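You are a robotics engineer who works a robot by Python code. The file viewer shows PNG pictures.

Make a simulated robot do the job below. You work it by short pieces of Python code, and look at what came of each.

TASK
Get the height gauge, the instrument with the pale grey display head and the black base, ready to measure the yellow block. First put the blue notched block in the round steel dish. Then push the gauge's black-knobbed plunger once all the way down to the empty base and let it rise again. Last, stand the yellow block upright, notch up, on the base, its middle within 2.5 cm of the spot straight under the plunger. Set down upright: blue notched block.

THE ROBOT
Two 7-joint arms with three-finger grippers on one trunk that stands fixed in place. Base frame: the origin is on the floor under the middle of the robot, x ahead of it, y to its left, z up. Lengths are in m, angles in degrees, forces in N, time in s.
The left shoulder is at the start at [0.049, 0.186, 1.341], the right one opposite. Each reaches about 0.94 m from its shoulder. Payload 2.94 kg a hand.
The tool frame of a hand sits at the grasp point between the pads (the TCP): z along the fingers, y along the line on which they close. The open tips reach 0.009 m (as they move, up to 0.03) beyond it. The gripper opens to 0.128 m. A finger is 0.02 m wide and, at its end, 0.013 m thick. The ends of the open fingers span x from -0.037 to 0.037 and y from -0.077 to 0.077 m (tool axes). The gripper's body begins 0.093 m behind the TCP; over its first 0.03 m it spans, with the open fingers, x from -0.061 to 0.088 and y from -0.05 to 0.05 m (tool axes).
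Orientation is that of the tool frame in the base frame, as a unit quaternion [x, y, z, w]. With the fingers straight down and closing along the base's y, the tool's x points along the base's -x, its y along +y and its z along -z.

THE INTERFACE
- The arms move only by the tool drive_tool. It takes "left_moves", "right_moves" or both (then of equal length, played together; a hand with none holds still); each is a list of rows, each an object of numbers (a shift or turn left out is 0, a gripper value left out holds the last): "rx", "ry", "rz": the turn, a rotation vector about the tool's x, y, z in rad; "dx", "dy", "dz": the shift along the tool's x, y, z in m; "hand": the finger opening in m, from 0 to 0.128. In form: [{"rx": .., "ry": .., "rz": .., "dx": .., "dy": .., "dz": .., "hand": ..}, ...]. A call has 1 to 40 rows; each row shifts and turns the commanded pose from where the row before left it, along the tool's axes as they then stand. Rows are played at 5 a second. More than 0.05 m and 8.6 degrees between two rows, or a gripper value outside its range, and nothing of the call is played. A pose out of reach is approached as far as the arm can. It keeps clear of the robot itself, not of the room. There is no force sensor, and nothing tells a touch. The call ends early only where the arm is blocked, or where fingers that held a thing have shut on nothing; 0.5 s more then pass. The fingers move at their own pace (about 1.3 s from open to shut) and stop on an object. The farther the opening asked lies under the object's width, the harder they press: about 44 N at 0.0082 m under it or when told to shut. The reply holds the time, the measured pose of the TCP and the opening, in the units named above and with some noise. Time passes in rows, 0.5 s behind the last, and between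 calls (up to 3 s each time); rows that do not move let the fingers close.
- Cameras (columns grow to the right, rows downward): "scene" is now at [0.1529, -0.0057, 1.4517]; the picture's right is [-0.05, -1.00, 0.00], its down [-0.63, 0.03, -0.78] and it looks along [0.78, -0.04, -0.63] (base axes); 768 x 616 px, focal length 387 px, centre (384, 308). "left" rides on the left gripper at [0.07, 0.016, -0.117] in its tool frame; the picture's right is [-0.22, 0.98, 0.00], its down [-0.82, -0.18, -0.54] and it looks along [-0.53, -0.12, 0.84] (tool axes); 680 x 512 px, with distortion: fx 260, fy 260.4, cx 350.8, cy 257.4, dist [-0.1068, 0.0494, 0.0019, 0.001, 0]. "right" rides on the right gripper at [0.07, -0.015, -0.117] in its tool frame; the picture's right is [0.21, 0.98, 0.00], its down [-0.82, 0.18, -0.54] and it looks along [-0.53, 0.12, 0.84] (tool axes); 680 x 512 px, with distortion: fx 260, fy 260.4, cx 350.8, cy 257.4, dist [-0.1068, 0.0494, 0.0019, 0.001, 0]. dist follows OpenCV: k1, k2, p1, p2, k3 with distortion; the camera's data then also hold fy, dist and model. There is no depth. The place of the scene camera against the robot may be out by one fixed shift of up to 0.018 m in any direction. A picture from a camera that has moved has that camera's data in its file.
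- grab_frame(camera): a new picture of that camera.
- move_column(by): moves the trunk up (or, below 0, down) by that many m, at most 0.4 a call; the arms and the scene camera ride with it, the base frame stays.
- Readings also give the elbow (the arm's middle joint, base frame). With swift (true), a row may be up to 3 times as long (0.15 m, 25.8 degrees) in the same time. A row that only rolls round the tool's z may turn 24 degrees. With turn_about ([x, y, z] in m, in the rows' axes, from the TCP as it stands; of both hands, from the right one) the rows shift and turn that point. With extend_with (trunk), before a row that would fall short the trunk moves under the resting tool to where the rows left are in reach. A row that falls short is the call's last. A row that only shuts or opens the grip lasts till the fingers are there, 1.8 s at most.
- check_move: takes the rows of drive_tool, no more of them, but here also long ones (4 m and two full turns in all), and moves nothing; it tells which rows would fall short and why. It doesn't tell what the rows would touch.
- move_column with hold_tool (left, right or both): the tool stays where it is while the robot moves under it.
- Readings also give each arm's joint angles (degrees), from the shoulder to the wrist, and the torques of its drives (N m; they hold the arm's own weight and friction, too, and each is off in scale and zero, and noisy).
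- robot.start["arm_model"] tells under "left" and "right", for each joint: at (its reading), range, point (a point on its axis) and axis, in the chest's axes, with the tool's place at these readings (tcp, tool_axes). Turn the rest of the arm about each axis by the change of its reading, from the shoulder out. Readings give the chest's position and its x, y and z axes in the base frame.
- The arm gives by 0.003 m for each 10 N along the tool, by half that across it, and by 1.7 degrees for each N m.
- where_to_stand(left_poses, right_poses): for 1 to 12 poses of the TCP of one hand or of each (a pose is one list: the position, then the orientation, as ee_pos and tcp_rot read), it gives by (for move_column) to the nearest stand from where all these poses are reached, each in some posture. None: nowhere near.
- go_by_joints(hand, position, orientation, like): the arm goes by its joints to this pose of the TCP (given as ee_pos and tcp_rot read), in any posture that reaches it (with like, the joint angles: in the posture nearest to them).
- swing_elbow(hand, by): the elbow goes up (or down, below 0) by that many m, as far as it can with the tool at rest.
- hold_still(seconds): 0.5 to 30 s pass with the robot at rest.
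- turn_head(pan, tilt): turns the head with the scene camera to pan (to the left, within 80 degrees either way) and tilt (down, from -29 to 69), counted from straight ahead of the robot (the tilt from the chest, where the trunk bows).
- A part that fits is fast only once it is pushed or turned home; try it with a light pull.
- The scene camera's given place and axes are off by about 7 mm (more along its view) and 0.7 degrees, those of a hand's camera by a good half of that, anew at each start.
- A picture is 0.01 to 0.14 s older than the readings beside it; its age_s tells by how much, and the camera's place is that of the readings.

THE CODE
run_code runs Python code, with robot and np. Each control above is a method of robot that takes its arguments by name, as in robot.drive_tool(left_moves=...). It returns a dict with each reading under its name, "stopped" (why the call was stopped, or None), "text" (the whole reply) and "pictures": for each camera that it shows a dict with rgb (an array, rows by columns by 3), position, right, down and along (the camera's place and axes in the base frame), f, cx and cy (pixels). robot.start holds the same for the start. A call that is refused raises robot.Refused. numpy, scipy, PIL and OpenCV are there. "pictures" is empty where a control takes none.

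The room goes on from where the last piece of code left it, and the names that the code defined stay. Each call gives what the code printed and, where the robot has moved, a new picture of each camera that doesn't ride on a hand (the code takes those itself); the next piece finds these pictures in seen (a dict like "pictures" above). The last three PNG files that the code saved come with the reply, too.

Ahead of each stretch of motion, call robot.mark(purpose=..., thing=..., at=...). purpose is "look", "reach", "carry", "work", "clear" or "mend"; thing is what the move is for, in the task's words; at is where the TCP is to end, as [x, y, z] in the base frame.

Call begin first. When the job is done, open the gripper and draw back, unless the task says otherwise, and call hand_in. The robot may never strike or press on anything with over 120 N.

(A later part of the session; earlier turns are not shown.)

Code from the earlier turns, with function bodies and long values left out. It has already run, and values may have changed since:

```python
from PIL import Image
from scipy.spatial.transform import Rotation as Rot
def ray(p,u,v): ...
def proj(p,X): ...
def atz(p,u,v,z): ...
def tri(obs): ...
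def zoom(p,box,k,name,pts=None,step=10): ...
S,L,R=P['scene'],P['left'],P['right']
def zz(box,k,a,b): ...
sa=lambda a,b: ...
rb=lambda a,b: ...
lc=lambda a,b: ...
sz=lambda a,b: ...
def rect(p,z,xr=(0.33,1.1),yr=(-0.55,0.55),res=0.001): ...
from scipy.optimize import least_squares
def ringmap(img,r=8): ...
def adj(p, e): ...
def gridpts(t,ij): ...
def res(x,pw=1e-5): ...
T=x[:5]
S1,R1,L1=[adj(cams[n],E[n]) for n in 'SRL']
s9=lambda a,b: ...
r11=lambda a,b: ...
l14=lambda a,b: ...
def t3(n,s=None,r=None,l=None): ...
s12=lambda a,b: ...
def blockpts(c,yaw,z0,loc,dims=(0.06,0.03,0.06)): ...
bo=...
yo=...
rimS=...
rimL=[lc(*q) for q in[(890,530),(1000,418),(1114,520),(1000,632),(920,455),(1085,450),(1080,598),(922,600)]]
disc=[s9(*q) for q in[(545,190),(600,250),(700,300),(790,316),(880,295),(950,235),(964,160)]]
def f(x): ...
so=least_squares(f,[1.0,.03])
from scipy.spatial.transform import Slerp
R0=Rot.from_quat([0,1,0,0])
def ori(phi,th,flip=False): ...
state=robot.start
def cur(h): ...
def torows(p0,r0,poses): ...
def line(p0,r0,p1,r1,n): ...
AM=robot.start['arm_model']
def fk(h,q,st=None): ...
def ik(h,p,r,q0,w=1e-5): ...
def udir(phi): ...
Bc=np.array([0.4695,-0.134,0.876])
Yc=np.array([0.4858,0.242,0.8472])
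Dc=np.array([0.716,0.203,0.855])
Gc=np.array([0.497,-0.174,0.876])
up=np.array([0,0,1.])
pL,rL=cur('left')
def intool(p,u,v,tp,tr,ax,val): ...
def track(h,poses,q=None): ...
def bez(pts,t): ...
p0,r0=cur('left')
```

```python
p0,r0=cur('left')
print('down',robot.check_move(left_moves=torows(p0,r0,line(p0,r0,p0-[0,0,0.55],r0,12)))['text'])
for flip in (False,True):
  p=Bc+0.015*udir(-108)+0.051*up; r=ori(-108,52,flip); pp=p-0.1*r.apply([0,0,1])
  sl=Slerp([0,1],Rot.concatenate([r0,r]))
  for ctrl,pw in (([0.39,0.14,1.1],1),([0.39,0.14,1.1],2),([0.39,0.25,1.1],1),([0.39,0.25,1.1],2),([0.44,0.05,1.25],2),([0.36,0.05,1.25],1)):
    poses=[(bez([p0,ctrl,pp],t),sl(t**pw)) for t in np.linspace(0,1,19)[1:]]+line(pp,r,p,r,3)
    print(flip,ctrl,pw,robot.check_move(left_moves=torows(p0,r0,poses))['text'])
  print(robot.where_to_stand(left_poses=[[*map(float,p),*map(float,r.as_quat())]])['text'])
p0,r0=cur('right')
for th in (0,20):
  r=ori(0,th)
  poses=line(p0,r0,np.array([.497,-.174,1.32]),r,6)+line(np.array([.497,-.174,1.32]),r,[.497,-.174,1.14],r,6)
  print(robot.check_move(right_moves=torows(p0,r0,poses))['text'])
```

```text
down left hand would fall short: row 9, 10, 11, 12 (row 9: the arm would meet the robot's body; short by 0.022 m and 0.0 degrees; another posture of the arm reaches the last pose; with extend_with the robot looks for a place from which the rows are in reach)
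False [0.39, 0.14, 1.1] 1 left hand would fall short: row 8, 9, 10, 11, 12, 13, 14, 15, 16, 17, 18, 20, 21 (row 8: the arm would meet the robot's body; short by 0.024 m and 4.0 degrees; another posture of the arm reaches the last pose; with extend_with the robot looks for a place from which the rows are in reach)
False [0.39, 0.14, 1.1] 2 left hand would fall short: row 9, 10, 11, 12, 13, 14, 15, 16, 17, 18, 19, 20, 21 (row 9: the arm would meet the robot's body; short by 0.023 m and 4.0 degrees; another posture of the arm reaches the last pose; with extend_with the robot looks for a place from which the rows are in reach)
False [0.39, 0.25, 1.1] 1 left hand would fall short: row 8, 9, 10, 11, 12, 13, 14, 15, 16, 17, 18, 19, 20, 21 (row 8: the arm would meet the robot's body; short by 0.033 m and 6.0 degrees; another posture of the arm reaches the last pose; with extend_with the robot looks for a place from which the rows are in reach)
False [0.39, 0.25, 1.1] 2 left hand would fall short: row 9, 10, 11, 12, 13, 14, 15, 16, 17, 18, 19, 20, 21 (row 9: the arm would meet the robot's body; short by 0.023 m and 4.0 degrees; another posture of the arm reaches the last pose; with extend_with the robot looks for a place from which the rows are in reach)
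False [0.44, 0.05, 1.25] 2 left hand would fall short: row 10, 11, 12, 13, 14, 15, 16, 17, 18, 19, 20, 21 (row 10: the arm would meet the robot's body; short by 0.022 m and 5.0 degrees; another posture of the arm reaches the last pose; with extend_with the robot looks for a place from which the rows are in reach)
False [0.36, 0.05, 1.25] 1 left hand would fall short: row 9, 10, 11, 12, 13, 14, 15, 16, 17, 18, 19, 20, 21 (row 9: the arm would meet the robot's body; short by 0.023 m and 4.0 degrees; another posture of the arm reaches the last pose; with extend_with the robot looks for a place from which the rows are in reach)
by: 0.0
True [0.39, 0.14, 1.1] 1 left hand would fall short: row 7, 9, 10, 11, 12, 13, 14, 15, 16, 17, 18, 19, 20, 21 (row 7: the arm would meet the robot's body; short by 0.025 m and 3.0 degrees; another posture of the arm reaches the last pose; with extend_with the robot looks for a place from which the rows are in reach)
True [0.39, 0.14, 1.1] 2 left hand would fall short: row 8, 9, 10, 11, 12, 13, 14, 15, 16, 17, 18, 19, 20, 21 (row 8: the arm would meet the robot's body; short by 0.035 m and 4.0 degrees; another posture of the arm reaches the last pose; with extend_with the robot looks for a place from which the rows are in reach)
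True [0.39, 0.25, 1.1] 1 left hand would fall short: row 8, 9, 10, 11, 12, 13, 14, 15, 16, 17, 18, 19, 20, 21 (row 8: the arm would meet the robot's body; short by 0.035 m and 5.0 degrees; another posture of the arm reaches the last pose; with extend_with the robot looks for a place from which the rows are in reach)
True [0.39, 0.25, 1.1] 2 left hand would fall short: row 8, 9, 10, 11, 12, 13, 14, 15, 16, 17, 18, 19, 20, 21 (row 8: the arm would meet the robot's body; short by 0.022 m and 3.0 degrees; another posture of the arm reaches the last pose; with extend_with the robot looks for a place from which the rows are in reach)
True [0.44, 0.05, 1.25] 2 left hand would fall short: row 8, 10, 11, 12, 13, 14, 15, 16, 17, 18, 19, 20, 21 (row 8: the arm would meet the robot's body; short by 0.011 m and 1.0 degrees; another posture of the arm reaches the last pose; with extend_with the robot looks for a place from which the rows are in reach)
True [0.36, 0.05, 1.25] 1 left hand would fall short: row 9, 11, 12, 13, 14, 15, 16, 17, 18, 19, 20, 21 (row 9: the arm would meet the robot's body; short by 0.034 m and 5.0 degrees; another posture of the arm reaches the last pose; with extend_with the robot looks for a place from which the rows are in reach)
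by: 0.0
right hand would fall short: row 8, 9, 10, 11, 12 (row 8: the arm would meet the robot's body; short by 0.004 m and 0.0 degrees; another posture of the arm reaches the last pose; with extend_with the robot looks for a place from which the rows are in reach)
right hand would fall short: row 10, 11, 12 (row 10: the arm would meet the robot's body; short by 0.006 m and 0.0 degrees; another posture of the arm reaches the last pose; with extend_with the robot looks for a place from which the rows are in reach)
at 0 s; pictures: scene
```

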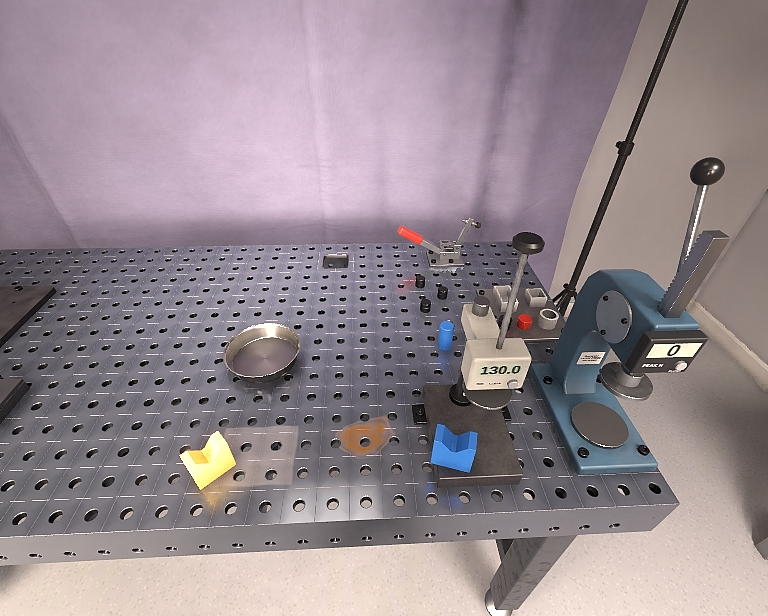

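```python
p0,r0=cur('left')
tr=track('left',line(p0,r0,p0-[0,0,0.55],r0,12)); print([np.round(t[0]) for t in tr[7:9]])
pR,rR=cur('right')
for th,k in ((0,7),(20,9)):
  r=ori(0,th)
  poses=line(pR,rR,np.array([.497,-.174,1.32]),r,6)+line(np.array([.497,-.174,1.32]),r,[.497,-.174,1.14],r,6)
  print(np.round(track('right',poses)[k][0]))
rB=ori(-108,50,True); pB=Bc+0.012*udir(-108)+0.054*up
ppB=pB-0.16*rB.apply([0,0,1]); print(pB,ppB)
for seed in ([70,55,-71,95,-55,45,-75],[55,55,-50,95,-70,55,-70]):
    qpre,e=ik('left',ppB,rB,np.array(seed,float)); print(np.round(qpre),e)
    q0=np.array(state['left_joint angles'])
    for t in np.linspace(0,1,9):
        a,b,pts=fk('left',q0+(qpre-q0)*t); print('  ',a,b.apply([0,0,1]),pts[3])
    print(np.round(track('left',line(ppB,rB,pB,rB,5),qpre)[-1][0]))
```

```text
[array([ 142.,   77., -115.,  131.,  -65.,   69., -110.]), array([ 137.,   75., -118.,  133.,  -72.,   64., -107.])]
[ 143.   74. -113.  106.  -58.   81. -130.]
[ 142.   81. -117.  127.  -85.   63. -110.]
[ 0.4732 -0.1226  0.93  ] [ 0.5111 -0.006   1.0328]
[ 78.  57. -69.  94. -52.  57. -74.] 4.395907139938129e-07
   [0.3883 0.1421 1.547 ] [-0.0006  0.0012 -1.    ] [0.1993 0.3676 1.6203]
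   [0.4362 0.1164 1.4875] [-0.0564 -0.0665 -0.9962] [0.2433 0.3651 1.5942]
   [0.4742 0.0926 1.4222] [-0.1132 -0.1446 -0.983 ] [0.2829 0.3655 1.5596]
   [0.5019 0.0706 1.3536] [-0.168  -0.2325 -0.958 ] [0.3161 0.3685 1.5177]
   [0.5193 0.0504 1.284 ] [-0.2163 -0.3286 -0.9193] [0.3416 0.374  1.4695]
   [0.5275 0.0322 1.2158] [-0.253  -0.4304 -0.8665] [0.3579 0.3816 1.4166]
   [0.5277 0.0162 1.1505] [-0.2722 -0.5342 -0.8004] [0.3641 0.3909 1.3609]
   [0.5217 0.0032 1.0894] [-0.2682 -0.6354 -0.7241] [0.3595 0.4013 1.3041]
   [ 0.5111 -0.006   1.0328] [-0.2367 -0.7286 -0.6428] [0.344  0.4124 1.2484]
[ 76.  41. -77.  89. -62.  44. -69.]
[ 66.  52. -51.  93. -65.  68. -67.] 5.514191922232148e-07
   [0.3883 0.1421 1.547 ] [-0.0006  0.0012 -1.    ] [0.1993 0.3676 1.6203]
   [0.4375 0.1151 1.4861] [-0.0512 -0.0393 -0.9979] [0.2496 0.3619 1.5917]
   [0.4758 0.0898 1.4186] [-0.106  -0.0992 -0.9894] [0.2945 0.3598 1.5518]
   [0.5026 0.0661 1.3477] [-0.1626 -0.1782 -0.9705] [0.3314 0.3614 1.502 ]
   [0.5183 0.0442 1.2767] [-0.2161 -0.2744 -0.937 ] [0.3578 0.3661 1.4441]
   [0.5247 0.0248 1.2084] [-0.2594 -0.3843 -0.886 ] [0.3717 0.3737 1.3805]
   [0.524  0.0088 1.1448] [-0.2833 -0.5021 -0.8171] [0.3717 0.3832 1.314 ]
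   [ 0.5187 -0.0021  1.0864] [-0.2783 -0.6201 -0.7335] [0.3571 0.394  1.2477]
   [ 0.5111 -0.006   1.0328] [-0.2367 -0.7286 -0.6428] [0.3278 0.405  1.1848]
[ 64.  37. -60.  89. -77.  56. -63.]
at 0 s; pictures: none, as the robot has not moved
```

```python
ppB=pB-0.18*rB.apply([0,0,1])
qpre,e=ik('left',ppB,rB,np.array([72,57,-62,95,-55,60,-72.]))
robot.mark(purpose='reach',thing='blue notched block',at=[float(v) for v in pB])
fl=lambda a:[float(v) for v in a]
try:
    state=robot.go_by_joints(hand='left',position=fl(ppB),orientation=fl(rB.as_quat()),like=fl(qpre))
    print(state['text'],state['stopped'])
    g=robot.grab_frame(camera='left'); L2=g['pictures']['left']; print(g['text']); Image.fromarray(L2['rgb']).resize((1360,1024),Image.BICUBIC).save('a.png')
except robot.Refused as ex: print('refused',ex)
```

```text
refused it found no way there; nothing moved
at 0 s; pictures: scene
```

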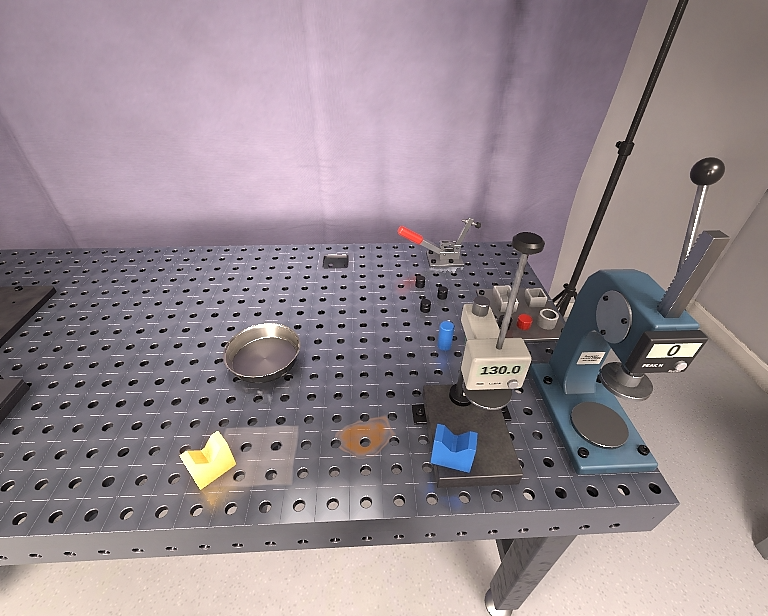

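```python
import re
def probe(h,p1,r1,n=30):
    p0,r0=cur(h); poses=line(p0,r0,np.array(p1),r1,n)
    t=robot.check_move(**{h+'_moves':torows(p0,r0,poses)})['text']
    m=re.search(r'row ([\d, ]+)\(row (\d+): ([^;]*)',t)
    tr=track(h,poses)
    if m:
        k=int(m.group(2))-1
        print(h,p1,'first',k+1,'n',len(m.group(1).split(',')),m.group(3),poses[k][0],np.round(tr[k][0]),tr[k][2])
    else: print(h,p1,t,np.round(tr[-1][0]))
for p1,r1 in [([.39,.14,1.0],R0),([.7,.14,1.3],R0),([.39,.6,1.2],R0),([.2,.5,1.1],R0),([.1,.7,1.2],R0),([.7,.2,1.3],ori(0,60)),([.5,.2,1.1],ori(0,60)),([.5,0,1.1],ori(-60,70)),([.5,0,1.1],ori(-108,50,True)),([.3,.1,1.0],ori(60,0)),([.3,.3,1.0],ori(0,-30)),([.45,-.0,1.0],ori(-30,30))]:
    probe('left',p1,r1)
for p1,r1 in [([.376,-.17,1.0],R0),([.7,-.14,1.3],R0),([.39,-.6,1.2],R0),([.5,-.17,1.1],ori(0,60))]:
    probe('right',p1,r1)
```

```text
left [0.39, 0.14, 1.0] first 22 n 9 the arm would meet the robot's body [0.3895 0.1405 1.1459] [ 139.   75. -117.  133.  -70.   65. -108.] [0.2658 0.4243 1.5181]
left [0.7, 0.14, 1.3] first 18 n 13 the arm would meet the robot's body [0.5752 0.1408 1.3988] [ 144.   59. -107.   72.  -51.   99. -141.] [0.3028 0.3266 1.5659]
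left [0.39, 0.6, 1.2] first 27 n 4 joint 1, 7 at its end (1 is at the shoulder) [0.3898 0.5542 1.2347] [ 170.  122. -137.   97.  -85.  107. -172.] [0.0665 0.5499 1.3703]
left [0.2, 0.5, 1.1] first 20 n 11 the arm would meet the robot's body [0.2627 0.3807 1.249 ] [ 157.  132. -110.  136.  -67.  114. -140.] [0.0122 0.5497 1.3372]
left [0.1, 0.7, 1.2] first 6 n 25 joint 1, 6 at its end (1 is at the shoulder) [0.3305 0.2536 1.4777] [ 170.   91. -107.  106.  -43.  115. -127.] [0.1375 0.4741 1.5478]
left [0.7, 0.2, 1.3] first 27 n 4 the arm would meet the robot's body [0.6688 0.1942 1.3247] [ 140.   79. -113.  113. -115.   53. -104.] [0.2493 0.4382 1.5178]
left [0.5, 0.2, 1.1] first 21 n 10 joint 1, 4 at its end (1 is at the shoulder) [0.4664 0.1826 1.2341] [ 170.   81. -146.  144. -113.   53.  -85.] [0.1688 0.4432 1.5714]
left [0.5, 0, 1.1] first 20 n 11 the arm would meet the robot's body [0.4627 0.0473 1.249 ] [ 135.   88. -107.  140. -101.   33. -125.] [0.2137 0.4795 1.4883]
left [0.5, 0, 1.1] first 17 n 14 the arm would meet the robot's body [0.4515 0.0615 1.2937] [ 142.   70. -114.  102.  -26.   74.  -99.] [0.2779 0.3917 1.5415]
left [0.3, 0.1, 1.0] first 24 n 7 the arm would meet the robot's body [0.3176 0.1084 1.1094] [ 151.   62. -133.  144.  -74.   45.  -45.] [0.2753 0.3511 1.5774]
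left [0.3, 0.3, 1.0] first 20 n 11 the arm would meet the robot's body [0.3294 0.2473 1.1824] [ 139.   92. -119.  128.  -55.   87. -129.] [0.1922 0.4921 1.4842]
left [0.45, -0.0, 1.0] first 23 n 8 the arm would meet the robot's body [0.4356 0.0331 1.1277] [ 134.   63. -113.  137. -103.   51.  -97.] [0.3198 0.3644 1.5166]
right [0.376, -0.17, 1.0] first 21 n 10 the arm would meet the robot's body [ 0.376  -0.1698  1.1616] [ 142.   82. -119.  135.  -69.   68. -112.] [ 0.2314 -0.4524  1.5147]
right [0.7, -0.14, 1.3] first 17 n 13 the arm would meet the robot's body [ 0.5596 -0.1527  1.4034] [ 147.   61. -108.   76.  -50.   99. -141.] [ 0.2881 -0.341   1.5716]
right [0.39, -0.6, 1.2] first 26 n 5 joint 1, 7 at its end (1 is at the shoulder) [ 0.3881 -0.5426  1.2452] [ 170.  121. -136.   97.  -84.  108. -172.] [ 0.0678 -0.5489  1.3747]
right [0.5, -0.17, 1.1] first 20 n 11 joint 1, 4 at its end (1 is at the shoulder) [ 0.4586 -0.1698  1.2462] [ 170.   81. -142.  144. -107.   55.  -87.] [ 0.1682 -0.4406  1.5738]
at 0 s; pictures: scene
```

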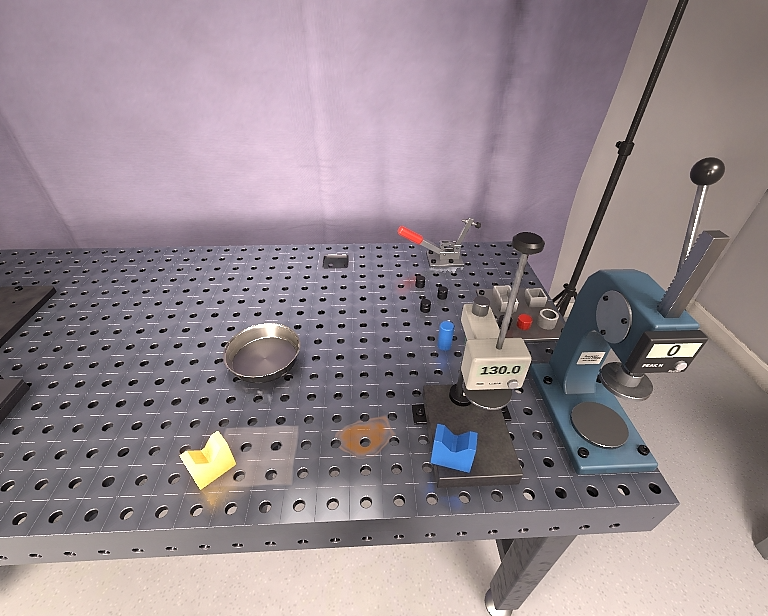

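```python
def jprobe(h,qs,ns):
    q=np.array(state[h+'_joint angles']); Q=[]
    for qq,n in zip(qs,ns):
        qq=np.array(qq,float); Q+=[q+(qq-q)*t for t in np.linspace(0,1,n+1)[1:]]; q=qq
    poses=[fk(h,a)[:2] for a in Q]
    try: t=robot.check_move(**{h+'_moves':torows(*cur(h),poses)})['text']
    except robot.Refused as ex: print('ref',ex); return
    m=re.search(r'row ([\d, ]+)\(row (\d+): ([^;]*)',t)
    if m: print(h,qs[0],'rows',m.group(1),m.group(3),np.round(Q[int(m.group(2))-1]))
    else: print(h,qs[0],t)
for j2 in (10,25,40,55,70,85,100,120,135,145):
    jprobe('left',[[160,j2,-100,30,-39,60,-110],[100,j2,-100,30,-39,60,-110]],[10,30])
for j2 in (25,55,85,135):
    jprobe('right',[[160,j2,-100,30,-39,60,-110],[100,j2,-100,30,-39,60,-110]],[10,30])
```

```text
left [160, 10, -100, 30, -39, 60, -110] rows 5, 6, 7, 8, 9, 10, 11, 12, 13, 14, 15, 16, 17, 18, 19, 20, 21, 22, 23, 24, 25, 26, 27, 28, 29, 30, 31, 32, 33, 34, 35, 36, 37, 38, 39, 40  the arm would meet the robot's body [ 163.   39. -101.   57.  -39.   88. -118.]
left [160, 25, -100, 30, -39, 60, -110] rows 6, 7, 8, 9, 10, 11, 12, 13, 14, 15, 16, 17, 18, 19, 20, 21, 22, 23, 24, 25, 26, 27, 28, 29, 30, 31, 32, 33, 34, 35, 36, 37, 38, 39, 40  the arm would meet the robot's body [ 162.   42. -101.   52.  -39.   82. -116.]
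left [160, 40, -100, 30, -39, 60, -110] rows 9, 10, 12, 13, 14, 15, 16, 17, 18, 19, 20, 21, 22, 23, 24, 25, 26, 27, 28, 29, 30, 31, 32, 33, 34, 35, 36, 37, 38, 39, 40  the arm would meet the robot's body [ 161.   43. -100.   35.  -39.   66. -112.]
left [160, 55, -100, 30, -39, 60, -110] rows 11, 14, 15, 16, 17, 18, 19, 20, 21, 22, 23, 24, 25, 26, 27, 28, 29, 30, 31, 32, 33, 34, 35, 36, 37, 38, 39, 40  the arm would meet the robot's body [ 158.   55. -100.   30.  -39.   60. -110.]
left [160, 70, -100, 30, -39, 60, -110] rows 12, 14, 15, 16, 17, 18, 19, 20, 21, 22, 23, 24, 25, 26, 27, 28, 29, 30, 31, 32, 33, 34, 35, 36, 37, 38, 39, 40  the arm would meet the robot's body [ 156.   70. -100.   30.  -39.   60. -110.]
left [160, 85, -100, 30, -39, 60, -110] rows 11, 14, 16, 17, 18, 19, 20, 21, 22, 23, 24, 25, 26, 27, 28, 29, 30, 31, 32, 33, 34, 35, 36, 37, 38, 39, 40  the arm would meet the robot's body [ 158.   85. -100.   30.  -39.   60. -110.]
left [160, 100, -100, 30, -39, 60, -110] rows 19, 21, 22, 23, 24, 25, 26, 27, 28, 29, 30, 31, 32, 33, 34, 35, 36, 37, 38, 39, 40  the arm would meet the robot's body [ 142.  100. -100.   30.  -39.   60. -110.]
left [160, 120, -100, 30, -39, 60, -110] every row is in reach
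left [160, 135, -100, 30, -39, 60, -110] rows 15, 20, 28, 32, 36  the arm would meet the robot's body [ 150.  135. -100.   30.  -39.   60. -110.]
left [160, 145, -100, 30, -39, 60, -110] rows 11, 15, 20, 25, 29, 33, 34, 35, 36, 37, 38, 39, 40  the arm would meet the robot's body [ 158.  145. -100.   30.  -39.   60. -110.]
right [160, 25, -100, 30, -39, 60, -110] rows 6, 7, 8, 9, 10, 11, 12, 13, 14, 15, 16, 17, 18, 19, 20, 21, 22, 23, 24, 25, 26, 27, 28, 29, 30, 31, 32, 33, 34, 35, 36, 37, 38, 39, 40  the arm would meet the robot's body [ 163.   44. -101.   53.  -39.   82. -117.]
right [160, 55, -100, 30, -39, 60, -110] rows 11, 13, 14, 15, 16, 17, 18, 19, 20, 21, 22, 23, 24, 25, 26, 27, 28, 29, 30, 31, 32, 33, 34, 35, 36, 37, 38, 39, 40  the arm would meet the robot's body [ 158.   55. -100.   30.  -39.   60. -110.]
right [160, 85, -100, 30, -39, 60, -110] rows 13, 15, 16, 17, 18, 19, 20, 21, 22, 23, 24, 25, 26, 27, 28, 29, 30, 31, 32, 33, 34, 35, 36, 37, 38, 39, 40  the arm would meet the robot's body [ 154.   85. -100.   30.  -39.   60. -110.]
right [160, 135, -100, 30, -39, 60, -110] rows 13, 16, 22, 27, 31  the arm would meet the robot's body [ 154.  135. -100.   30.  -39.   60. -110.]
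at 0 s; pictures: scene
```

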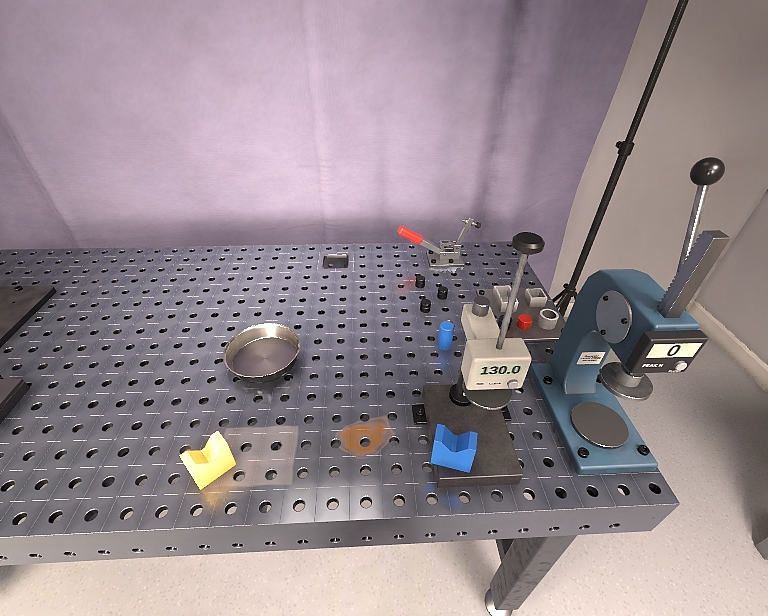

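```python
def ikb(h,p,r,q0,j1=156,w=1e-4,st=None):
    rg=np.array(AM[h]['range'],float); rg[0,0]=j1; q0=np.clip(q0,rg[:,0]+.1,rg[:,1]-.1)
    def f(q):
        a,b,_=fk(h,q,st); return np.r_[a-p,0.3*(r.inv()*b).as_rotvec(),w*(q-q0)]
    so=least_squares(f,q0,bounds=(rg[:,0],rg[:,1]),max_nfev=40); return so.x,np.linalg.norm(so.fun[:6])
tests=[([.39,.14,1.0],R0,22),([.7,.14,1.3],R0,18),([.2,.5,1.1],R0,20),([.7,.2,1.3],ori(0,60),27),([.5,0,1.1],ori(-60,70),20),([.5,0,1.1],ori(-108,50,True),17),([.3,.1,1.0],ori(60,0),24),([.3,.3,1.0],ori(0,-30),20),([.45,-.0,1.0],ori(-30,30),23)]
for p1,r1,k in tests:
    poses=line(*cur('left'),np.array(p1),r1,30); o=[]
    for j1 in (152,157):
        q=np.array(state['left_joint angles'])
        for i,ps in enumerate(poses):
            q,e=ikb('left',*ps,q,j1)
            if e>0.004: break
        o.append((i+1,np.round(q)))
    print(k,o)
```

```text
22 [(26, array([ 152.,   56., -147.,  133.,  -68.,   36., -110.])), (24, array([ 157.,   59., -147.,  133.,  -62.,   40., -115.]))]
18 [(25, array([ 152.,   41., -147.,   61.,  -23.,   82., -163.])), (22, array([ 157.,   44., -147.,   67.,  -24.,   83., -161.]))]
20 [(26, array([ 152.,  147., -117.,  135.,  -85.,  115., -159.])), (22, array([ 157.,  138., -114.,  137.,  -74.,  115., -146.]))]
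27 [(30, array([ 152.,   69., -139.,  111., -132.,   37.,  -80.])), (30, array([ 157.,   65., -147.,  111., -133.,   33.,  -75.]))]
20 [(23, array([ 152.,   77., -141.,  140., -164.,   14.,  -72.])), (23, array([ 157.,   75., -146.,  140., -164.,   13.,  -70.]))]
17 [(23, array([ 152.,   54., -147.,  104.,    6.,   56., -119.])), (20, array([ 157.,   56., -147.,  102.,    1.,   62., -120.]))]
24 [(28, array([ 152.,   40., -147.,  144.,  -90.,   22.,  -19.])), (26, array([ 157.,   46., -147.,  144.,  -75.,   26.,  -39.]))]
20 [(24, array([ 152.,   87., -147.,  129.,  -57.,   74., -136.])), (22, array([ 157.,   86., -147.,  128.,  -53.,   76., -136.]))]
23 [(28, array([ 152.,   27., -147.,  134., -157.,   26.,  -32.])), (26, array([ 157.,   33., -147.,  136., -143.,   20.,  -45.]))]
at 0 s; pictures: none, as the robot has not moved
```

```python
done=False
for seed in ([55,50,-40,95,-70,70,-65],[40,45,-20,95,-80,85,-60],[100,60,-100,95,-30,50,-90]):
    qpre,e=ik('left',ppB,rB,np.array(seed,float)); print(np.round(qpre),e,fk('left',qpre)[2][3])
    try:
        state=robot.go_by_joints(hand='left',position=fl(ppB),orientation=fl(rB.as_quat()),like=fl(qpre))
        print(state['text'],state['stopped']); done=True; break
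    except robot.Refused as ex: print('refused',ex)
if done:
    g=robot.grab_frame(camera='left'); L2=g['pictures']['left']; Image.fromarray(L2['rgb']).resize((1360,1024),Image.BICUBIC).save('a.png')
```

```text
[ 62.  49. -41.  93. -70.  75. -65.] 2.9009006180657175e-07 [0.3185 0.4012 1.1608]
refused it found no way there; nothing moved
[ 55.  38. -25.  92. -82.  88. -62.] 4.739133613734405e-07 [0.3046 0.3627 1.1006]
refused it found no way there; nothing moved
[ 98.  61. -98.  93. -27.  49. -91.] 1.33978458471814e-07 [0.3593 0.4009 1.3423]
refused it found no way there; nothing moved
at 0 s; pictures: scene
```

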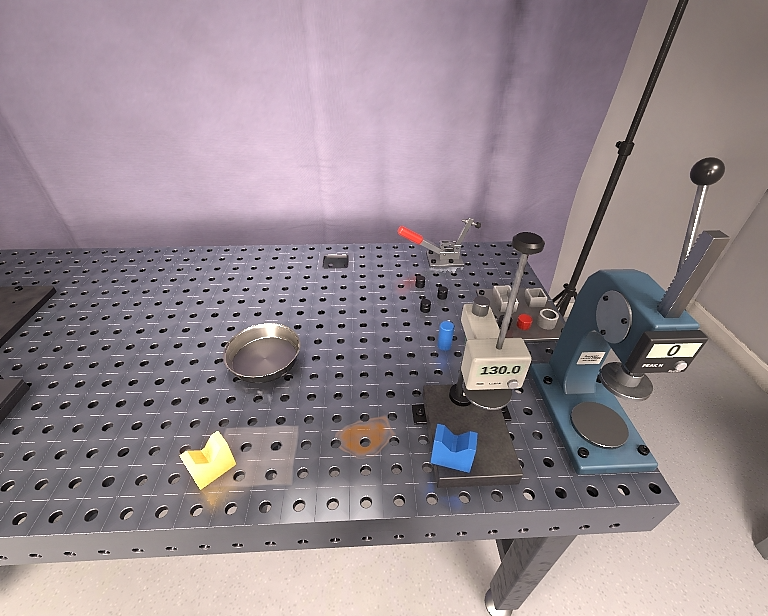

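```python
import time
def wts(p,r):
    t=robot.where_to_stand(left_poses=[fl(p)+fl(r.as_quat())]); return t.get('by')
t0=time.time()
for nm,dirv,r in (('fwd',np.array([.7,.25,-.67]),ori(20,48)),('side',np.array([0,.6,-.8]),ori(90,37)*Rot.from_euler('z',90,degrees=True)),('back',np.array([-.6,.3,-.74]),ori(153,42,True))):
    dirv=dirv/np.linalg.norm(dirv)
    print(nm,[(d,wts(np.array([0.05,0.186,1.34-d])+0.92*dirv,r)) for d in (0,0.05,0.1,0.15,0.2,0.25,0.3,0.35,0.4,0.45,0.5,0.55,0.6)],time.time()-t0)
```

```text
fwd [(0, -0.2), (0.05, -0.2), (0.1, -0.2), (0.15, -0.3), (0.2, -0.3), (0.25, -0.4), (0.3, -0.4), (0.35, -0.4), (0.4, -0.5), (0.45, -0.5), (0.5, -0.5), (0.55, -0.5), (0.6, -0.5)] 1.517662525177002
side [(0, -0.2), (0.05, -0.2), (0.1, -0.3), (0.15, -0.3), (0.2, -0.4), (0.25, -0.4), (0.3, -0.5), (0.35, -0.5), (0.4, -0.5), (0.45, -0.5), (0.5, None), (0.55, None), (0.6, None)] 3.04870867729187
back [(0, -0.3), (0.05, -0.3), (0.1, -0.4), (0.15, -0.4), (0.2, -0.5), (0.25, -0.5), (0.3, -0.5), (0.35, None), (0.4, None), (0.45, None), (0.5, None), (0.55, None), (0.6, None)] 4.587843418121338
at 0 s; pictures: scene
```

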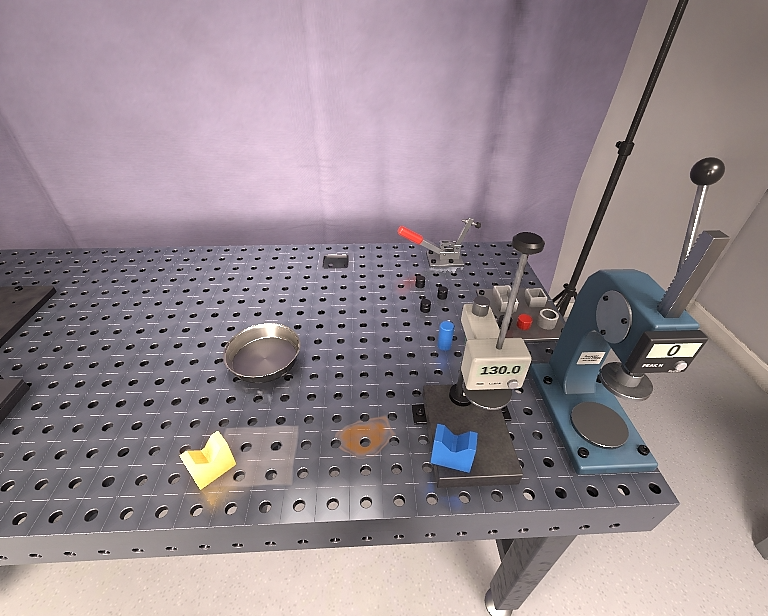

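```python
dirs=(('fwd',np.array([.7,.25,-.67]),ori(20,48)),('side',np.array([0,.6,-.8]),ori(90,37)*Rot.from_euler('z',90,degrees=True)),('back',np.array([-.6,.3,-.74]),ori(153,42,True)))
th={}
for nm,dirv,r in dirs:
    dirv=dirv/np.linalg.norm(dirv); o=[]
    for lev in (0,.1,.2,.3,.4,.5):
        lo,hi=lev-0.35,lev+0.35
        for _ in range(7):
            m=(lo+hi)/2; b=wts(np.array([0.05,0.186,1.34-m])+0.92*dirv,r)
            if b is not None and -b<=lev+0.02: lo=m
            else: hi=m
        o.append(np.array([0.05,0.186,1.34-(lo+hi)/2])+0.92*dirv)
    th[nm]=o; print(nm,np.array(o)[:,2],np.linalg.norm(o[0]-[0.05,0.186,1.34]))
rad={n:np.linalg.norm(th[n][0]-[0.05,0.186,1.34]) for n in th}
for i in range(6):
    so=least_squares(lambda x:[np.linalg.norm(th[n][i]-[x[0],.186,x[1]])-rad[n] for n in th],[0.05,1.34-.1*i]); print(i,so.x,so.fun)
```

```text
fwd [0.9236 0.7361 0.6143 0.4869 0.3432 0.101 ] 0.8002109342774837
side [0.7544 0.6435 0.5489 0.4489 0.3489 0.1231] 0.8047622879384264
back [0.8252 0.7799 0.7181 0.6072 0.4963 0.3416] 0.8042621141255089
0 [0.05 1.34] [0. 0. 0.]
1 [0.1054 1.2272] [-0.0003  0.0006 -0.0004]
2 [0.1286 1.1311] [-0.0008  0.0013 -0.0009]
3 [0.1361 1.0189] [ 0.0039 -0.0067  0.0043]
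4 [0.1506 0.8996] [ 0.0105 -0.0186  0.0117]
5 [0.1808 0.6794] [ 0.0062 -0.0103  0.0067]
at 0 s; pictures: scene
```

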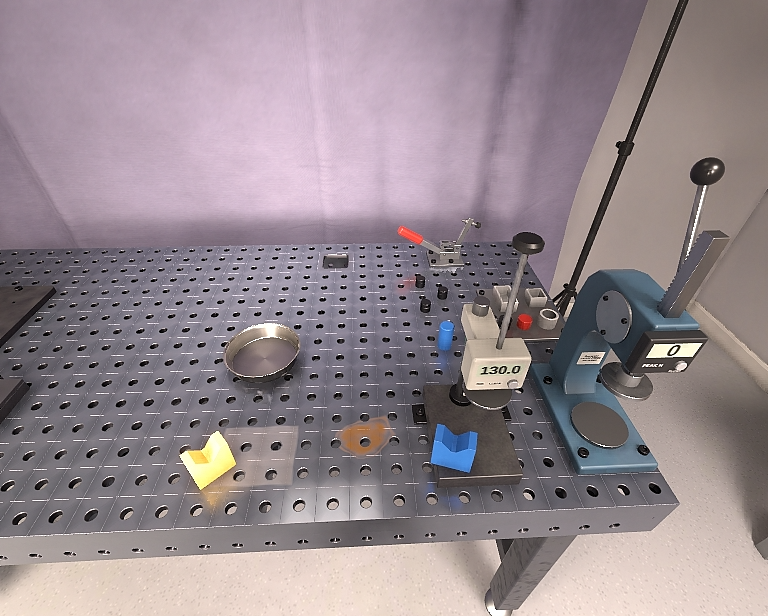

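```python
def mkst(d,beta):
    sx=np.interp(d,[0,.1,.2,.3,.4,.5],[.05,.105,.129,.137,.14,.14]); C=Rot.from_euler('y',beta,degrees=True).as_matrix()
    return {'chest axes':C.T,'chest position':np.array([sx,0,1.34-d])-C@[0.0255,0,0.0405]}
def gp(c,phi,th,u0=0.012,h0=0.054): return c+u0*udir(phi)+h0*up, ori(phi,th,True)
Kc=np.array([0.497,-0.174,1.249])
todo=[('preB',(ppB,rB)),('blue',gp(Bc,-108,50)),('dish-48',gp(Dc,-48,50)),('dish-70',gp(Dc,-70,50)),('knobT',(Kc+[0,0.02,0.06],ori(-80,60,True))),('knobB',(Kc+[0,0.02,-0.11],ori(-80,60,True))),('yel',gp(Yc,-48,62)),('gauge',gp(Gc,-85,62))]
for d,b in ((.2,38),(.3,35),(.3,45),(.4,40),(.4,52)):
    print(d,b); st=mkst(d,b); q=np.array([165,60,-130,100,0,60,-110.])
    for n,(p,r) in todo:
        q,e=ikb('left',p,r,q,163,st=st); print('  ',n,np.round(q),round(e,3),fk('left',q,st)[2][3])
print('bench leg',atz(R1,145,108,0),atz(L1,152,200,0))
t3('press ball',(708,170),None,(124.5,322))
t3('press head front TL',(643,334),(259,168),(172,219))
t3('press rack top',(715,236),(208,200),(124,266))
```

```text
0.2 38
   preB [ 170.   74. -136.  111.   -4.   50.  -92.] 0.0 [0.3533 0.4013 1.3318]
   blue [ 163.   47. -140.  116.   34.   27. -124.] 0.001 [0.4311 0.2545 1.3339]
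   dish-48 [ 163.   88. -147.  106.  -30.   14.  -52.] 0.035 [0.3149 0.4722 1.2707]
   dish-70 [ 163.   85. -147.   97.  -11.   34.  -83.] 0.063 [0.325  0.4623 1.277 ]
   knobT [170.  68. -91. 108. -42.  38.  -7.] 0.001 [0.3577 0.3636 1.3629]
   knobB [ 167.   67. -111.  125.  -56.   12.   -4.] 0.0 [0.3737 0.3629 1.3457]
   yel [ 163.  146. -146.  135.  -69.   28.  -49.] 0.0 [0.0292 0.5309 1.072 ]
   gauge [ 163.   41. -145.  124.  -72.  -33.   -2.] 0.001 [0.4381 0.215  1.3327]
0.3 35
   preB [ 170.   78. -124.  108.  -10.   60.  -76.] 0.0 [0.3364 0.42   1.2373]
   blue [ 163.   59. -125.  118.    2.   31.  -86.] 0.0 [0.4071 0.3192 1.247 ]
   dish-48 [ 168.   90. -147.  104.  -29.   22.  -49.] 0.001 [0.3011 0.4775 1.1868]
   dish-70 [ 163.   83. -147.   90.   -3.   45.  -86.] 0.009 [0.3356 0.4513 1.1939]
   knobT [170.  64. -83.  94. -39.  51.  -6.] 0.001 [0.3604 0.3381 1.286 ]
   knobB [163.  70. -93. 118. -51.  29.  -2.] 0.0 [0.3726 0.3743 1.2463]
   yel [ 163.  147. -128.  139.  -69.   42.  -32.] 0.008 [0.036  0.5305 0.9717]
   gauge [ 163.   57. -129.  128.  -80.  -12.    9.] 0.001 [0.4122 0.3067 1.2479]
0.3 45
   preB [ 170.   82. -110.  108.  -20.   62.  -67.] 0.0 [0.3512 0.4368 1.1971]
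   blue [ 163.   65. -114.  118.  -21.   33.  -66.] 0.0 [0.4231 0.3498 1.1976]
   dish-48 [ 170.   96. -134.  104.  -48.   27.  -34.] 0.0 [0.296  0.4965 1.1483]
   dish-70 [ 163.   89. -132.   87.  -17.   48.  -77.] 0.0 [0.3356 0.4715 1.1523]
   knobT [170.  62. -69.  94. -52.  58.   2.] 0.001 [0.3985 0.3297 1.2511]
   knobB [163.  70. -82. 118. -63.  36.   7.] 0.0 [0.4001 0.3768 1.2069]
   yel [ 163.  147. -121.  140.  -65.   38.  -36.] 0.002 [0.0259 0.5311 0.9941]
   gauge [ 164.   63. -119.  127.  -51.   -2.  -25.] 0.0 [0.4265 0.3411 1.2003]
0.4 40
   preB [ 170.   79. -103.   99.  -16.   72.  -60.] 0.0 [0.3475 0.4227 1.1255]
   blue [ 164.   67. -106.  114.  -20.   44.  -57.] 0.0 [0.4008 0.3594 1.1282]
   dish-48 [ 168.   97. -122.  102.  -52.   41.  -25.] 0.0 [0.2847 0.4991 1.0604]
   dish-70 [ 163.   90. -123.   85.  -24.   58.  -64.] 0.0 [0.3236 0.4735 1.071 ]
   knobT [170.  53. -61.  73. -52.  73.  -0.] 0.0 [0.3953 0.2753 1.1859]
   knobB [163.  67. -74. 106. -53.  48.   3.] 0.0 [0.3954 0.3571 1.1374]
   yel [ 163.  144. -104.  139.  -58.   49.  -23.] 0.0 [0.046  0.5372 0.9036]
   gauge [ 163.   68. -106.  125.  -49.   12.  -16.] 0.0 [0.4009 0.3663 1.1214]
0.4 52
   preB [170.  81. -87.  99. -26.  75. -51.] 0.0 [0.3724 0.4285 1.0839]
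   blue [165.  69. -92. 114. -35.  48. -44.] 0.0 [0.4235 0.3711 1.0773]
   dish-48 [ 163.  100. -101.  102.  -61.   47.  -20.] 0.0 [0.2916 0.5077 1.0239]
   dish-70 [ 163.   93. -105.   85.  -35.   62.  -57.] 0.0 [0.3281 0.485  1.0334]
   knobT [170.  43. -36.  74. -75.  87.   7.] 0.001 [0.4449 0.2231 1.1382]
   knobB [163.  63. -59. 106. -66.  58.  11.] 0.0 [0.4362 0.3396 1.0888]
   yel [165. 144. -96. 139. -56.  47. -26.] 0.0 [0.0395 0.5368 0.9224]
   gauge [168.  70. -99. 125. -66.  19.  -2.] 0.0 [0.4162 0.3766 1.0845]
bench leg [ 0.5798 -1.3175  0.    ] [ 0.6068 -1.3377  0.    ]
press ball [ 0.6357 -0.4556  1.2666] [array([-0.8,  0.4]), array([-0.5,  0.1])]
press head front TL [ 0.469  -0.33    1.1221] [array([-4.4,  8.6]), array([3.5, 3.6]), array([-6.6,  2.3])]
press rack top [ 0.507  -0.3871  1.237 ] [array([0. , 4.4]), array([2.2, 4.1]), array([-3.6, -0.4])]
at 0 s; pictures: none, as the robot has not moved
```

```python
def jpath(h,q1,n):
    q0=np.array(state[h+'_joint angles']); p0,r0=cur(h); a0,b0,_=fk(h,q0); out=[]
    for t in np.linspace(0,1,n+1)[1:]:
        s_=0.5*t+0.5*(3*t*t-2*t**3)
        a,b,_=fk(h,q0+(np.array(q1)-q0)*s_); out.append((a+(p0-a0),b))
    return out
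def lim(rows): return round(max(np.linalg.norm([r['dx'],r['dy'],r['dz']]) for r in rows),4), round(np.degrees(max(np.linalg.norm([r['rx'],r['ry'],r['rz']]) for r in rows)),2)
for q1 in ([167,120,-125,80,-60,80,-127],[167,115,-130,70,-60,80,-127],[167,125,-130,85,-50,70,-127],[167,120,-135,75,-70,70,-127]):
    poses=jpath('right',q1,18); rows=torows(*cur('right'),poses)
    print(q1,lim(rows),poses[-1][0],poses[-1][1].apply([0,0,1]),fk('right',q1)[2][[3,5]].ravel(),robot.check_move(right_moves=rows)['text'])
    print('   max x',np.array([p[0] for p in poses])[::3].round(2).tolist())
    st=mkst(.35,48); a,b,pts=fk('right',q1,st); print('   swung',a,pts[[3,5]].ravel())
    q,e=ikb('right',poses[-1][0]-[0,0,.35],poses[-1][1],np.array(q1,float),160,st=st); print('   straight',np.round(q),round(e,3),fk('right',q,st)[2][[3,5]].ravel())
for p1 in ([0.5,0.03,1.40],[0.48,0.04,1.40],[0.46,0.05,1.40],[0.5,0.03,1.45]):
    poses=line(*cur('left'),np.array(p1),rB,18); print(p1,robot.check_move(left_moves=torows(*cur('left'),poses))['text'])
```

```text
[167, 120, -125, 80, -60, 80, -127] (np.float64(0.0313), np.float64(5.19)) [ 0.5033 -0.5402  1.3843] [ 0.6287  0.3771 -0.6801] [ 0.0672 -0.5474  1.3886  0.3546 -0.6303  1.545 ] every row is in reach
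   max x [[0.38, -0.18, 1.54], [0.41, -0.22, 1.53], [0.45, -0.29, 1.52], [0.48, -0.37, 1.49], [0.5, -0.45, 1.45], [0.5, -0.51, 1.41]]
   swung [ 0.5439 -0.5407  0.7802] [ 0.1792 -0.5477  1.0209  0.5055 -0.6306  0.9972]
   straight [ 170.  134.  -85.   91.  -64.   89. -123.] 0.0 [ 0.0977 -0.5491  0.9917  0.3538 -0.6301  1.1961]
[167, 115, -130, 70, -60, 80, -127] (np.float64(0.0358), np.float64(5.53)) [ 0.5151 -0.5908  1.3786] [ 0.6218  0.2941 -0.7258] [ 0.0832 -0.5421  1.4136  0.368  -0.6611  1.5501] every row is in reach
   max x [[0.38, -0.18, 1.54], [0.42, -0.22, 1.54], [0.46, -0.29, 1.53], [0.5, -0.38, 1.5], [0.52, -0.48, 1.46], [0.52, -0.56, 1.41]]
   swung [ 0.5508 -0.5913  0.769 ] [ 0.2062 -0.5424  1.0334  0.5196 -0.6614  0.9942]
   straight [ 170.  131.  -85.   83.  -69.   92. -121.] 0.0 [ 0.117  -0.5505  1.0037  0.3673 -0.661   1.2012]
[167, 125, -130, 85, -50, 70, -127] (np.float64(0.03), np.float64(5.79)) [ 0.5155 -0.5057  1.3616] [ 0.6742  0.5199 -0.5246] [ 0.0534 -0.5506  1.3581  0.3559 -0.6298  1.4852] every row is in reach
   max x [[0.38, -0.18, 1.54], [0.41, -0.22, 1.53], [0.45, -0.28, 1.51], [0.48, -0.35, 1.48], [0.5, -0.42, 1.43], [0.51, -0.48, 1.39]]
   swung [ 0.5418 -0.5062  0.7545] [ 0.1512 -0.5509  1.0028  0.4743 -0.63    0.9461]
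   straight [ 170.  139.  -93.   96.  -52.   77. -123.] 0.0 [ 0.0734 -0.545   0.9709  0.3552 -0.6296  1.1363]
[167, 120, -135, 75, -70, 70, -127] (np.float64(0.0411), np.float64(5.8)) [ 0.5249 -0.6312  1.3131] [ 0.6604  0.137  -0.7383] [ 0.0692 -0.548   1.3835  0.3685 -0.6642  1.4876] every row is in reach
   max x [[0.39, -0.18, 1.54], [0.43, -0.23, 1.53], [0.48, -0.31, 1.51], [0.52, -0.41, 1.47], [0.53, -0.52, 1.41], [0.53, -0.6, 1.35]]
   swung [ 0.5235 -0.6317  0.7086] [ 0.1782 -0.5483  1.0156  0.4863 -0.6644  0.9413]
   straight [ 170.  136.  -94.   87.  -77.   80. -125.] 0.0 [ 0.092  -0.5483  0.9822  0.3678 -0.664   1.1387]
[0.5, 0.03, 1.4] left hand would fall short: row 17, 18 (row 17: the arm would meet the robot's body; short by 0.007 m and 2.0 degrees; another posture of the arm reaches the last pose; with extend_with the robot looks for a place from which the rows are in reach)
[0.48, 0.04, 1.4] every row is in reach
[0.46, 0.05, 1.4] every row is in reach
[0.5, 0.03, 1.45] every row is in reach
at 0 s; pictures: scene
```

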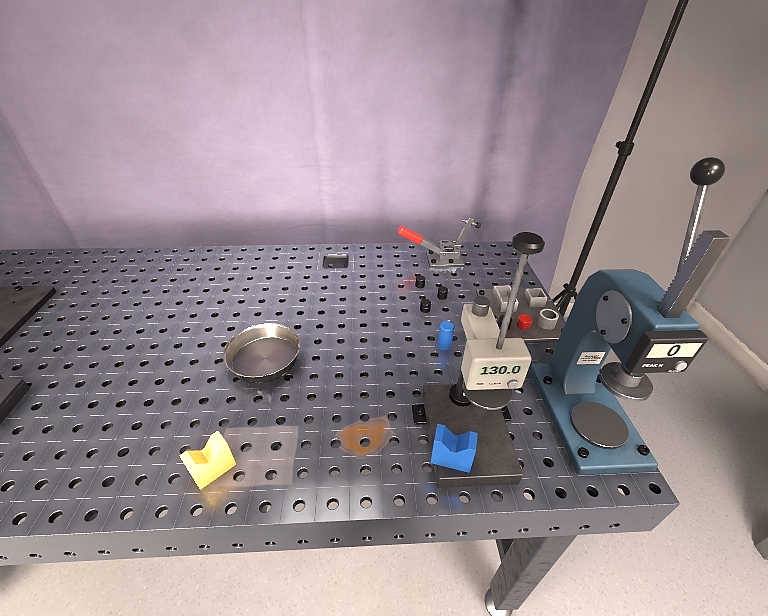

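```python
def curve(p0,r0,ctrl,p1,r1,n,ease=0.5):
    sl=Slerp([0,1],Rot.concatenate([r0,r1])); ts=np.linspace(0,1,400); X=np.array([bez([p0,*ctrl,p1],t) for t in ts])
    s_=np.r_[0,np.cumsum(np.linalg.norm(np.diff(X,axis=0),axis=1))]; s_/=s_[-1]; out=[]
    for t in np.linspace(0,1,n+1)[1:]:
        e=min(1,(1-ease)*t+ease*(3*t*t-2*t**3)); out.append((bez([p0,*ctrl,p1],np.interp(e,s_,ts)),sl(e)))
    return out
for p1,r1 in (([0.33,-0.68,1.25],ori(-50,0)),([0.34,-0.72,1.30],ori(-50,15)),([0.34,-0.74,1.33],ori(-55,25)),([0.30,-0.72,1.28],ori(-55,15))):
    poses=curve(*cur('right'),[[0.42,-0.45,1.40]],p1,r1,16); rows=torows(*cur('right'),poses)
    q=np.array(state['right_joint angles'])
    for ps in poses: q,e=ikb('right',*ps,q,160)
    print(p1,lim(rows),np.round(q),round(e,3),robot.check_move(right_moves=rows)['text'])
    st=mkst(.35,48); a,b,pts=fk('right',q,st); print('   swung',a,pts[[3,5]].ravel())
    q,e=ikb('right',poses[-1][0]-[0,0,.35],poses[-1][1],q,160,st=st); print('   straight',np.round(q),round(e,3),fk('right',q,st)[2][[3,5]].ravel())
```

```text
[0.33, -0.68, 1.25] (np.float64(0.0463), np.float64(3.89)) [ 160.  125. -124.   77.  -93.  112. -149.] 0.0 right hand would fall short: row 7, 8, 9, 10, 13 (row 7: joint 1, 6 at its end (1 is at the shoulder); short by 0.035 m and 3.0 degrees; another posture of the arm reaches the last pose; with extend_with the robot looks for a place from which the rows are in reach)
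   swung [ 0.3254 -0.6802  0.7623] [ 0.1465 -0.5507  1.0125  0.454  -0.6803  0.9625]
   straight [ 160.  140.  -88.   87.  -93.  115. -151.] 0.003 [ 0.0564 -0.5419  0.9937  0.3295 -0.6799  1.1361]
[0.34, -0.72, 1.3] (np.float64(0.0472), np.float64(4.06)) [ 160.  127. -114.   79. -104.  108. -152.] 0.0 right hand would fall short: row 7, 8, 9, 10 (row 7: joint 1, 6 at its end (1 is at the shoulder); short by 0.036 m and 3.0 degrees; another posture of the arm reaches the last pose; with extend_with the robot looks for a place from which the rows are in reach)
   swung [ 0.3609 -0.7202  0.7989] [ 0.1373 -0.5506  1.0135  0.4518 -0.6732  1.0137]
   straight [ 166.  140.  -82.   88. -105.  113. -156.] 0.0 [ 0.0608 -0.5429  0.981   0.3005 -0.673   1.1798]
[0.34, -0.74, 1.33] (np.float64(0.0478), np.float64(4.68)) [ 160.  129. -110.   83. -112.  105. -148.] 0.0 right hand would fall short: row 7, 8, 9, 10 (row 7: joint 1, 6 at its end (1 is at the shoulder); short by 0.049 m and 5.0 degrees; another posture of the arm reaches the last pose; with extend_with the robot looks for a place from which the rows are in reach)
   swung [ 0.3771 -0.7402  0.8242] [ 0.1262 -0.5506  1.0114  0.4451 -0.658   1.0368]
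   straight [ 167.  141.  -78.   91. -111.  110. -153.] 0.0 [ 0.0538 -0.5411  0.9764  0.2824 -0.6577  1.1957]
[0.3, -0.72, 1.28] (np.float64(0.0483), np.float64(4.43)) [ 160.  134. -111.   86. -109.  112. -149.] 0.0 right hand would fall short: row 6, 7, 8, 9, 10, 11, 12, 13, 14 (row 6: joint 1, 6 at its end (1 is at the shoulder); short by 0.012 m and 1.0 degrees; another posture of the arm reaches the last pose; with extend_with the robot looks for a place from which the rows are in reach)
   swung [ 0.3164 -0.7202  0.8037] [ 0.0964 -0.5489  0.9982  0.4109 -0.6699  1.0162]
   straight [ 166.  146.  -82.   93. -106.  114. -153.] 0.0 [ 0.0279 -0.5331  0.962   0.2647 -0.6697  1.1598]
at 0 s; pictures: scene
```

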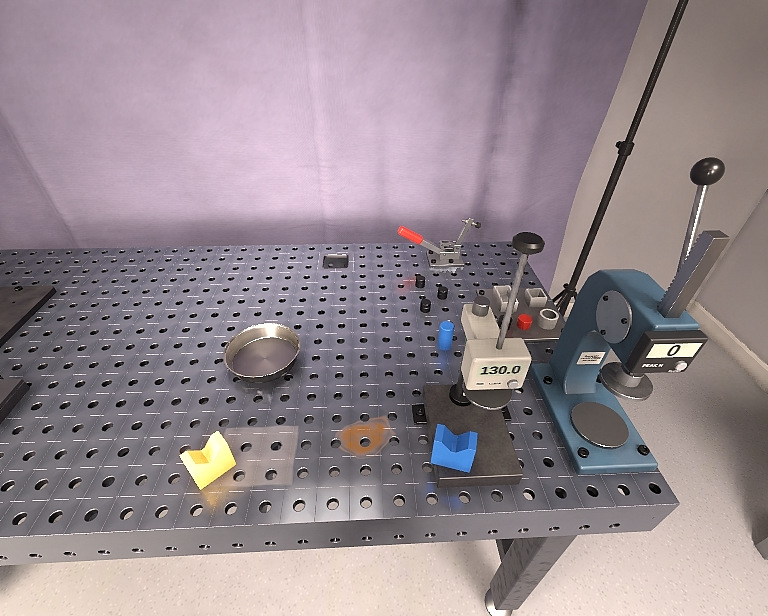

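```python
for q1 in ([166,127,-118,80,-108,95,-140],[165,128,-116,83,-112,95,-135]):
    posesR=jpath('right',q1,16); rowsR=torows(*cur('right'),posesR)
    print(q1,lim(rowsR),posesR[-1][0],posesR[-1][1].apply([0,0,1]),fk('right',q1)[2][[3,5]].ravel(),robot.check_move(right_moves=rowsR)['text'])
    print('   path',np.array([p[0] for p in posesR])[::2].round(2).tolist())
    st=mkst(.35,48); a,b,pts=fk('right',q1,st); print('   swung',a,pts[[3,5]].ravel())
    q,e=ikb('right',posesR[-1][0]-[0,0,.35],posesR[-1][1],np.array(q1,float),160,st=st); print('   straight',np.round(q),round(e,3),fk('right',q,st)[2][[3,5]].ravel())
pl=np.array([0.50,0.03,1.43])
posesL=curve(*cur('left'),[],pl,rB,16); posesL=[(p,r,max(0.07,0.128-0.0058*(i+1))) for i,(p,r) in enumerate(posesL)]
rowsL=torows(*cur('left'),posesL); print(lim(rowsL),robot.check_move(left_moves=rowsL,right_moves=rowsR)['text'])
```

```text
[166, 127, -118, 80, -108, 95, -140] (np.float64(0.0524), np.float64(5.69)) [ 0.395  -0.7399  1.3248] [ 0.3792 -0.3114 -0.8714] [ 0.0431 -0.5508  1.353   0.3056 -0.6661  1.531 ] every row is in reach
   path [[0.39, -0.19, 1.54], [0.42, -0.24, 1.54], [0.44, -0.31, 1.53], [0.47, -0.4, 1.51], [0.47, -0.5, 1.48], [0.46, -0.59, 1.44], [0.43, -0.67, 1.39], [0.41, -0.72, 1.34]]
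   swung [ 0.4206 -0.7404  0.7886] [ 0.1397 -0.5511  1.0041  0.4568 -0.6664  1.0118]
   straight [ 170.  140.  -83.   89. -108.  101. -144.] 0.0 [ 0.0685 -0.5442  0.9742  0.3049 -0.6659  1.1821]
[165, 128, -116, 83, -112, 95, -135] (np.float64(0.0524), np.float64(6.05)) [ 0.3895 -0.7449  1.3334] [ 0.3768 -0.3789 -0.8452] [ 0.0381 -0.5508  1.3488  0.3007 -0.6551  1.5334] every row is in reach
   path [[0.39, -0.19, 1.54], [0.42, -0.24, 1.54], [0.45, -0.31, 1.53], [0.47, -0.4, 1.51], [0.47, -0.5, 1.48], [0.46, -0.6, 1.44], [0.43, -0.67, 1.39], [0.4, -0.73, 1.35]]
   swung [ 0.4207 -0.7454  0.7988] [ 0.1332 -0.5511  1.0032  0.4539 -0.6553  1.0166]
   straight [ 170.  141.  -82.   92. -111.  100. -139.] 0.0 [ 0.0634 -0.543   0.9713  0.2999 -0.6548  1.1846]
(np.float64(0.0153), np.float64(6.66)) every row is in reach
at 0 s; pictures: scene
```

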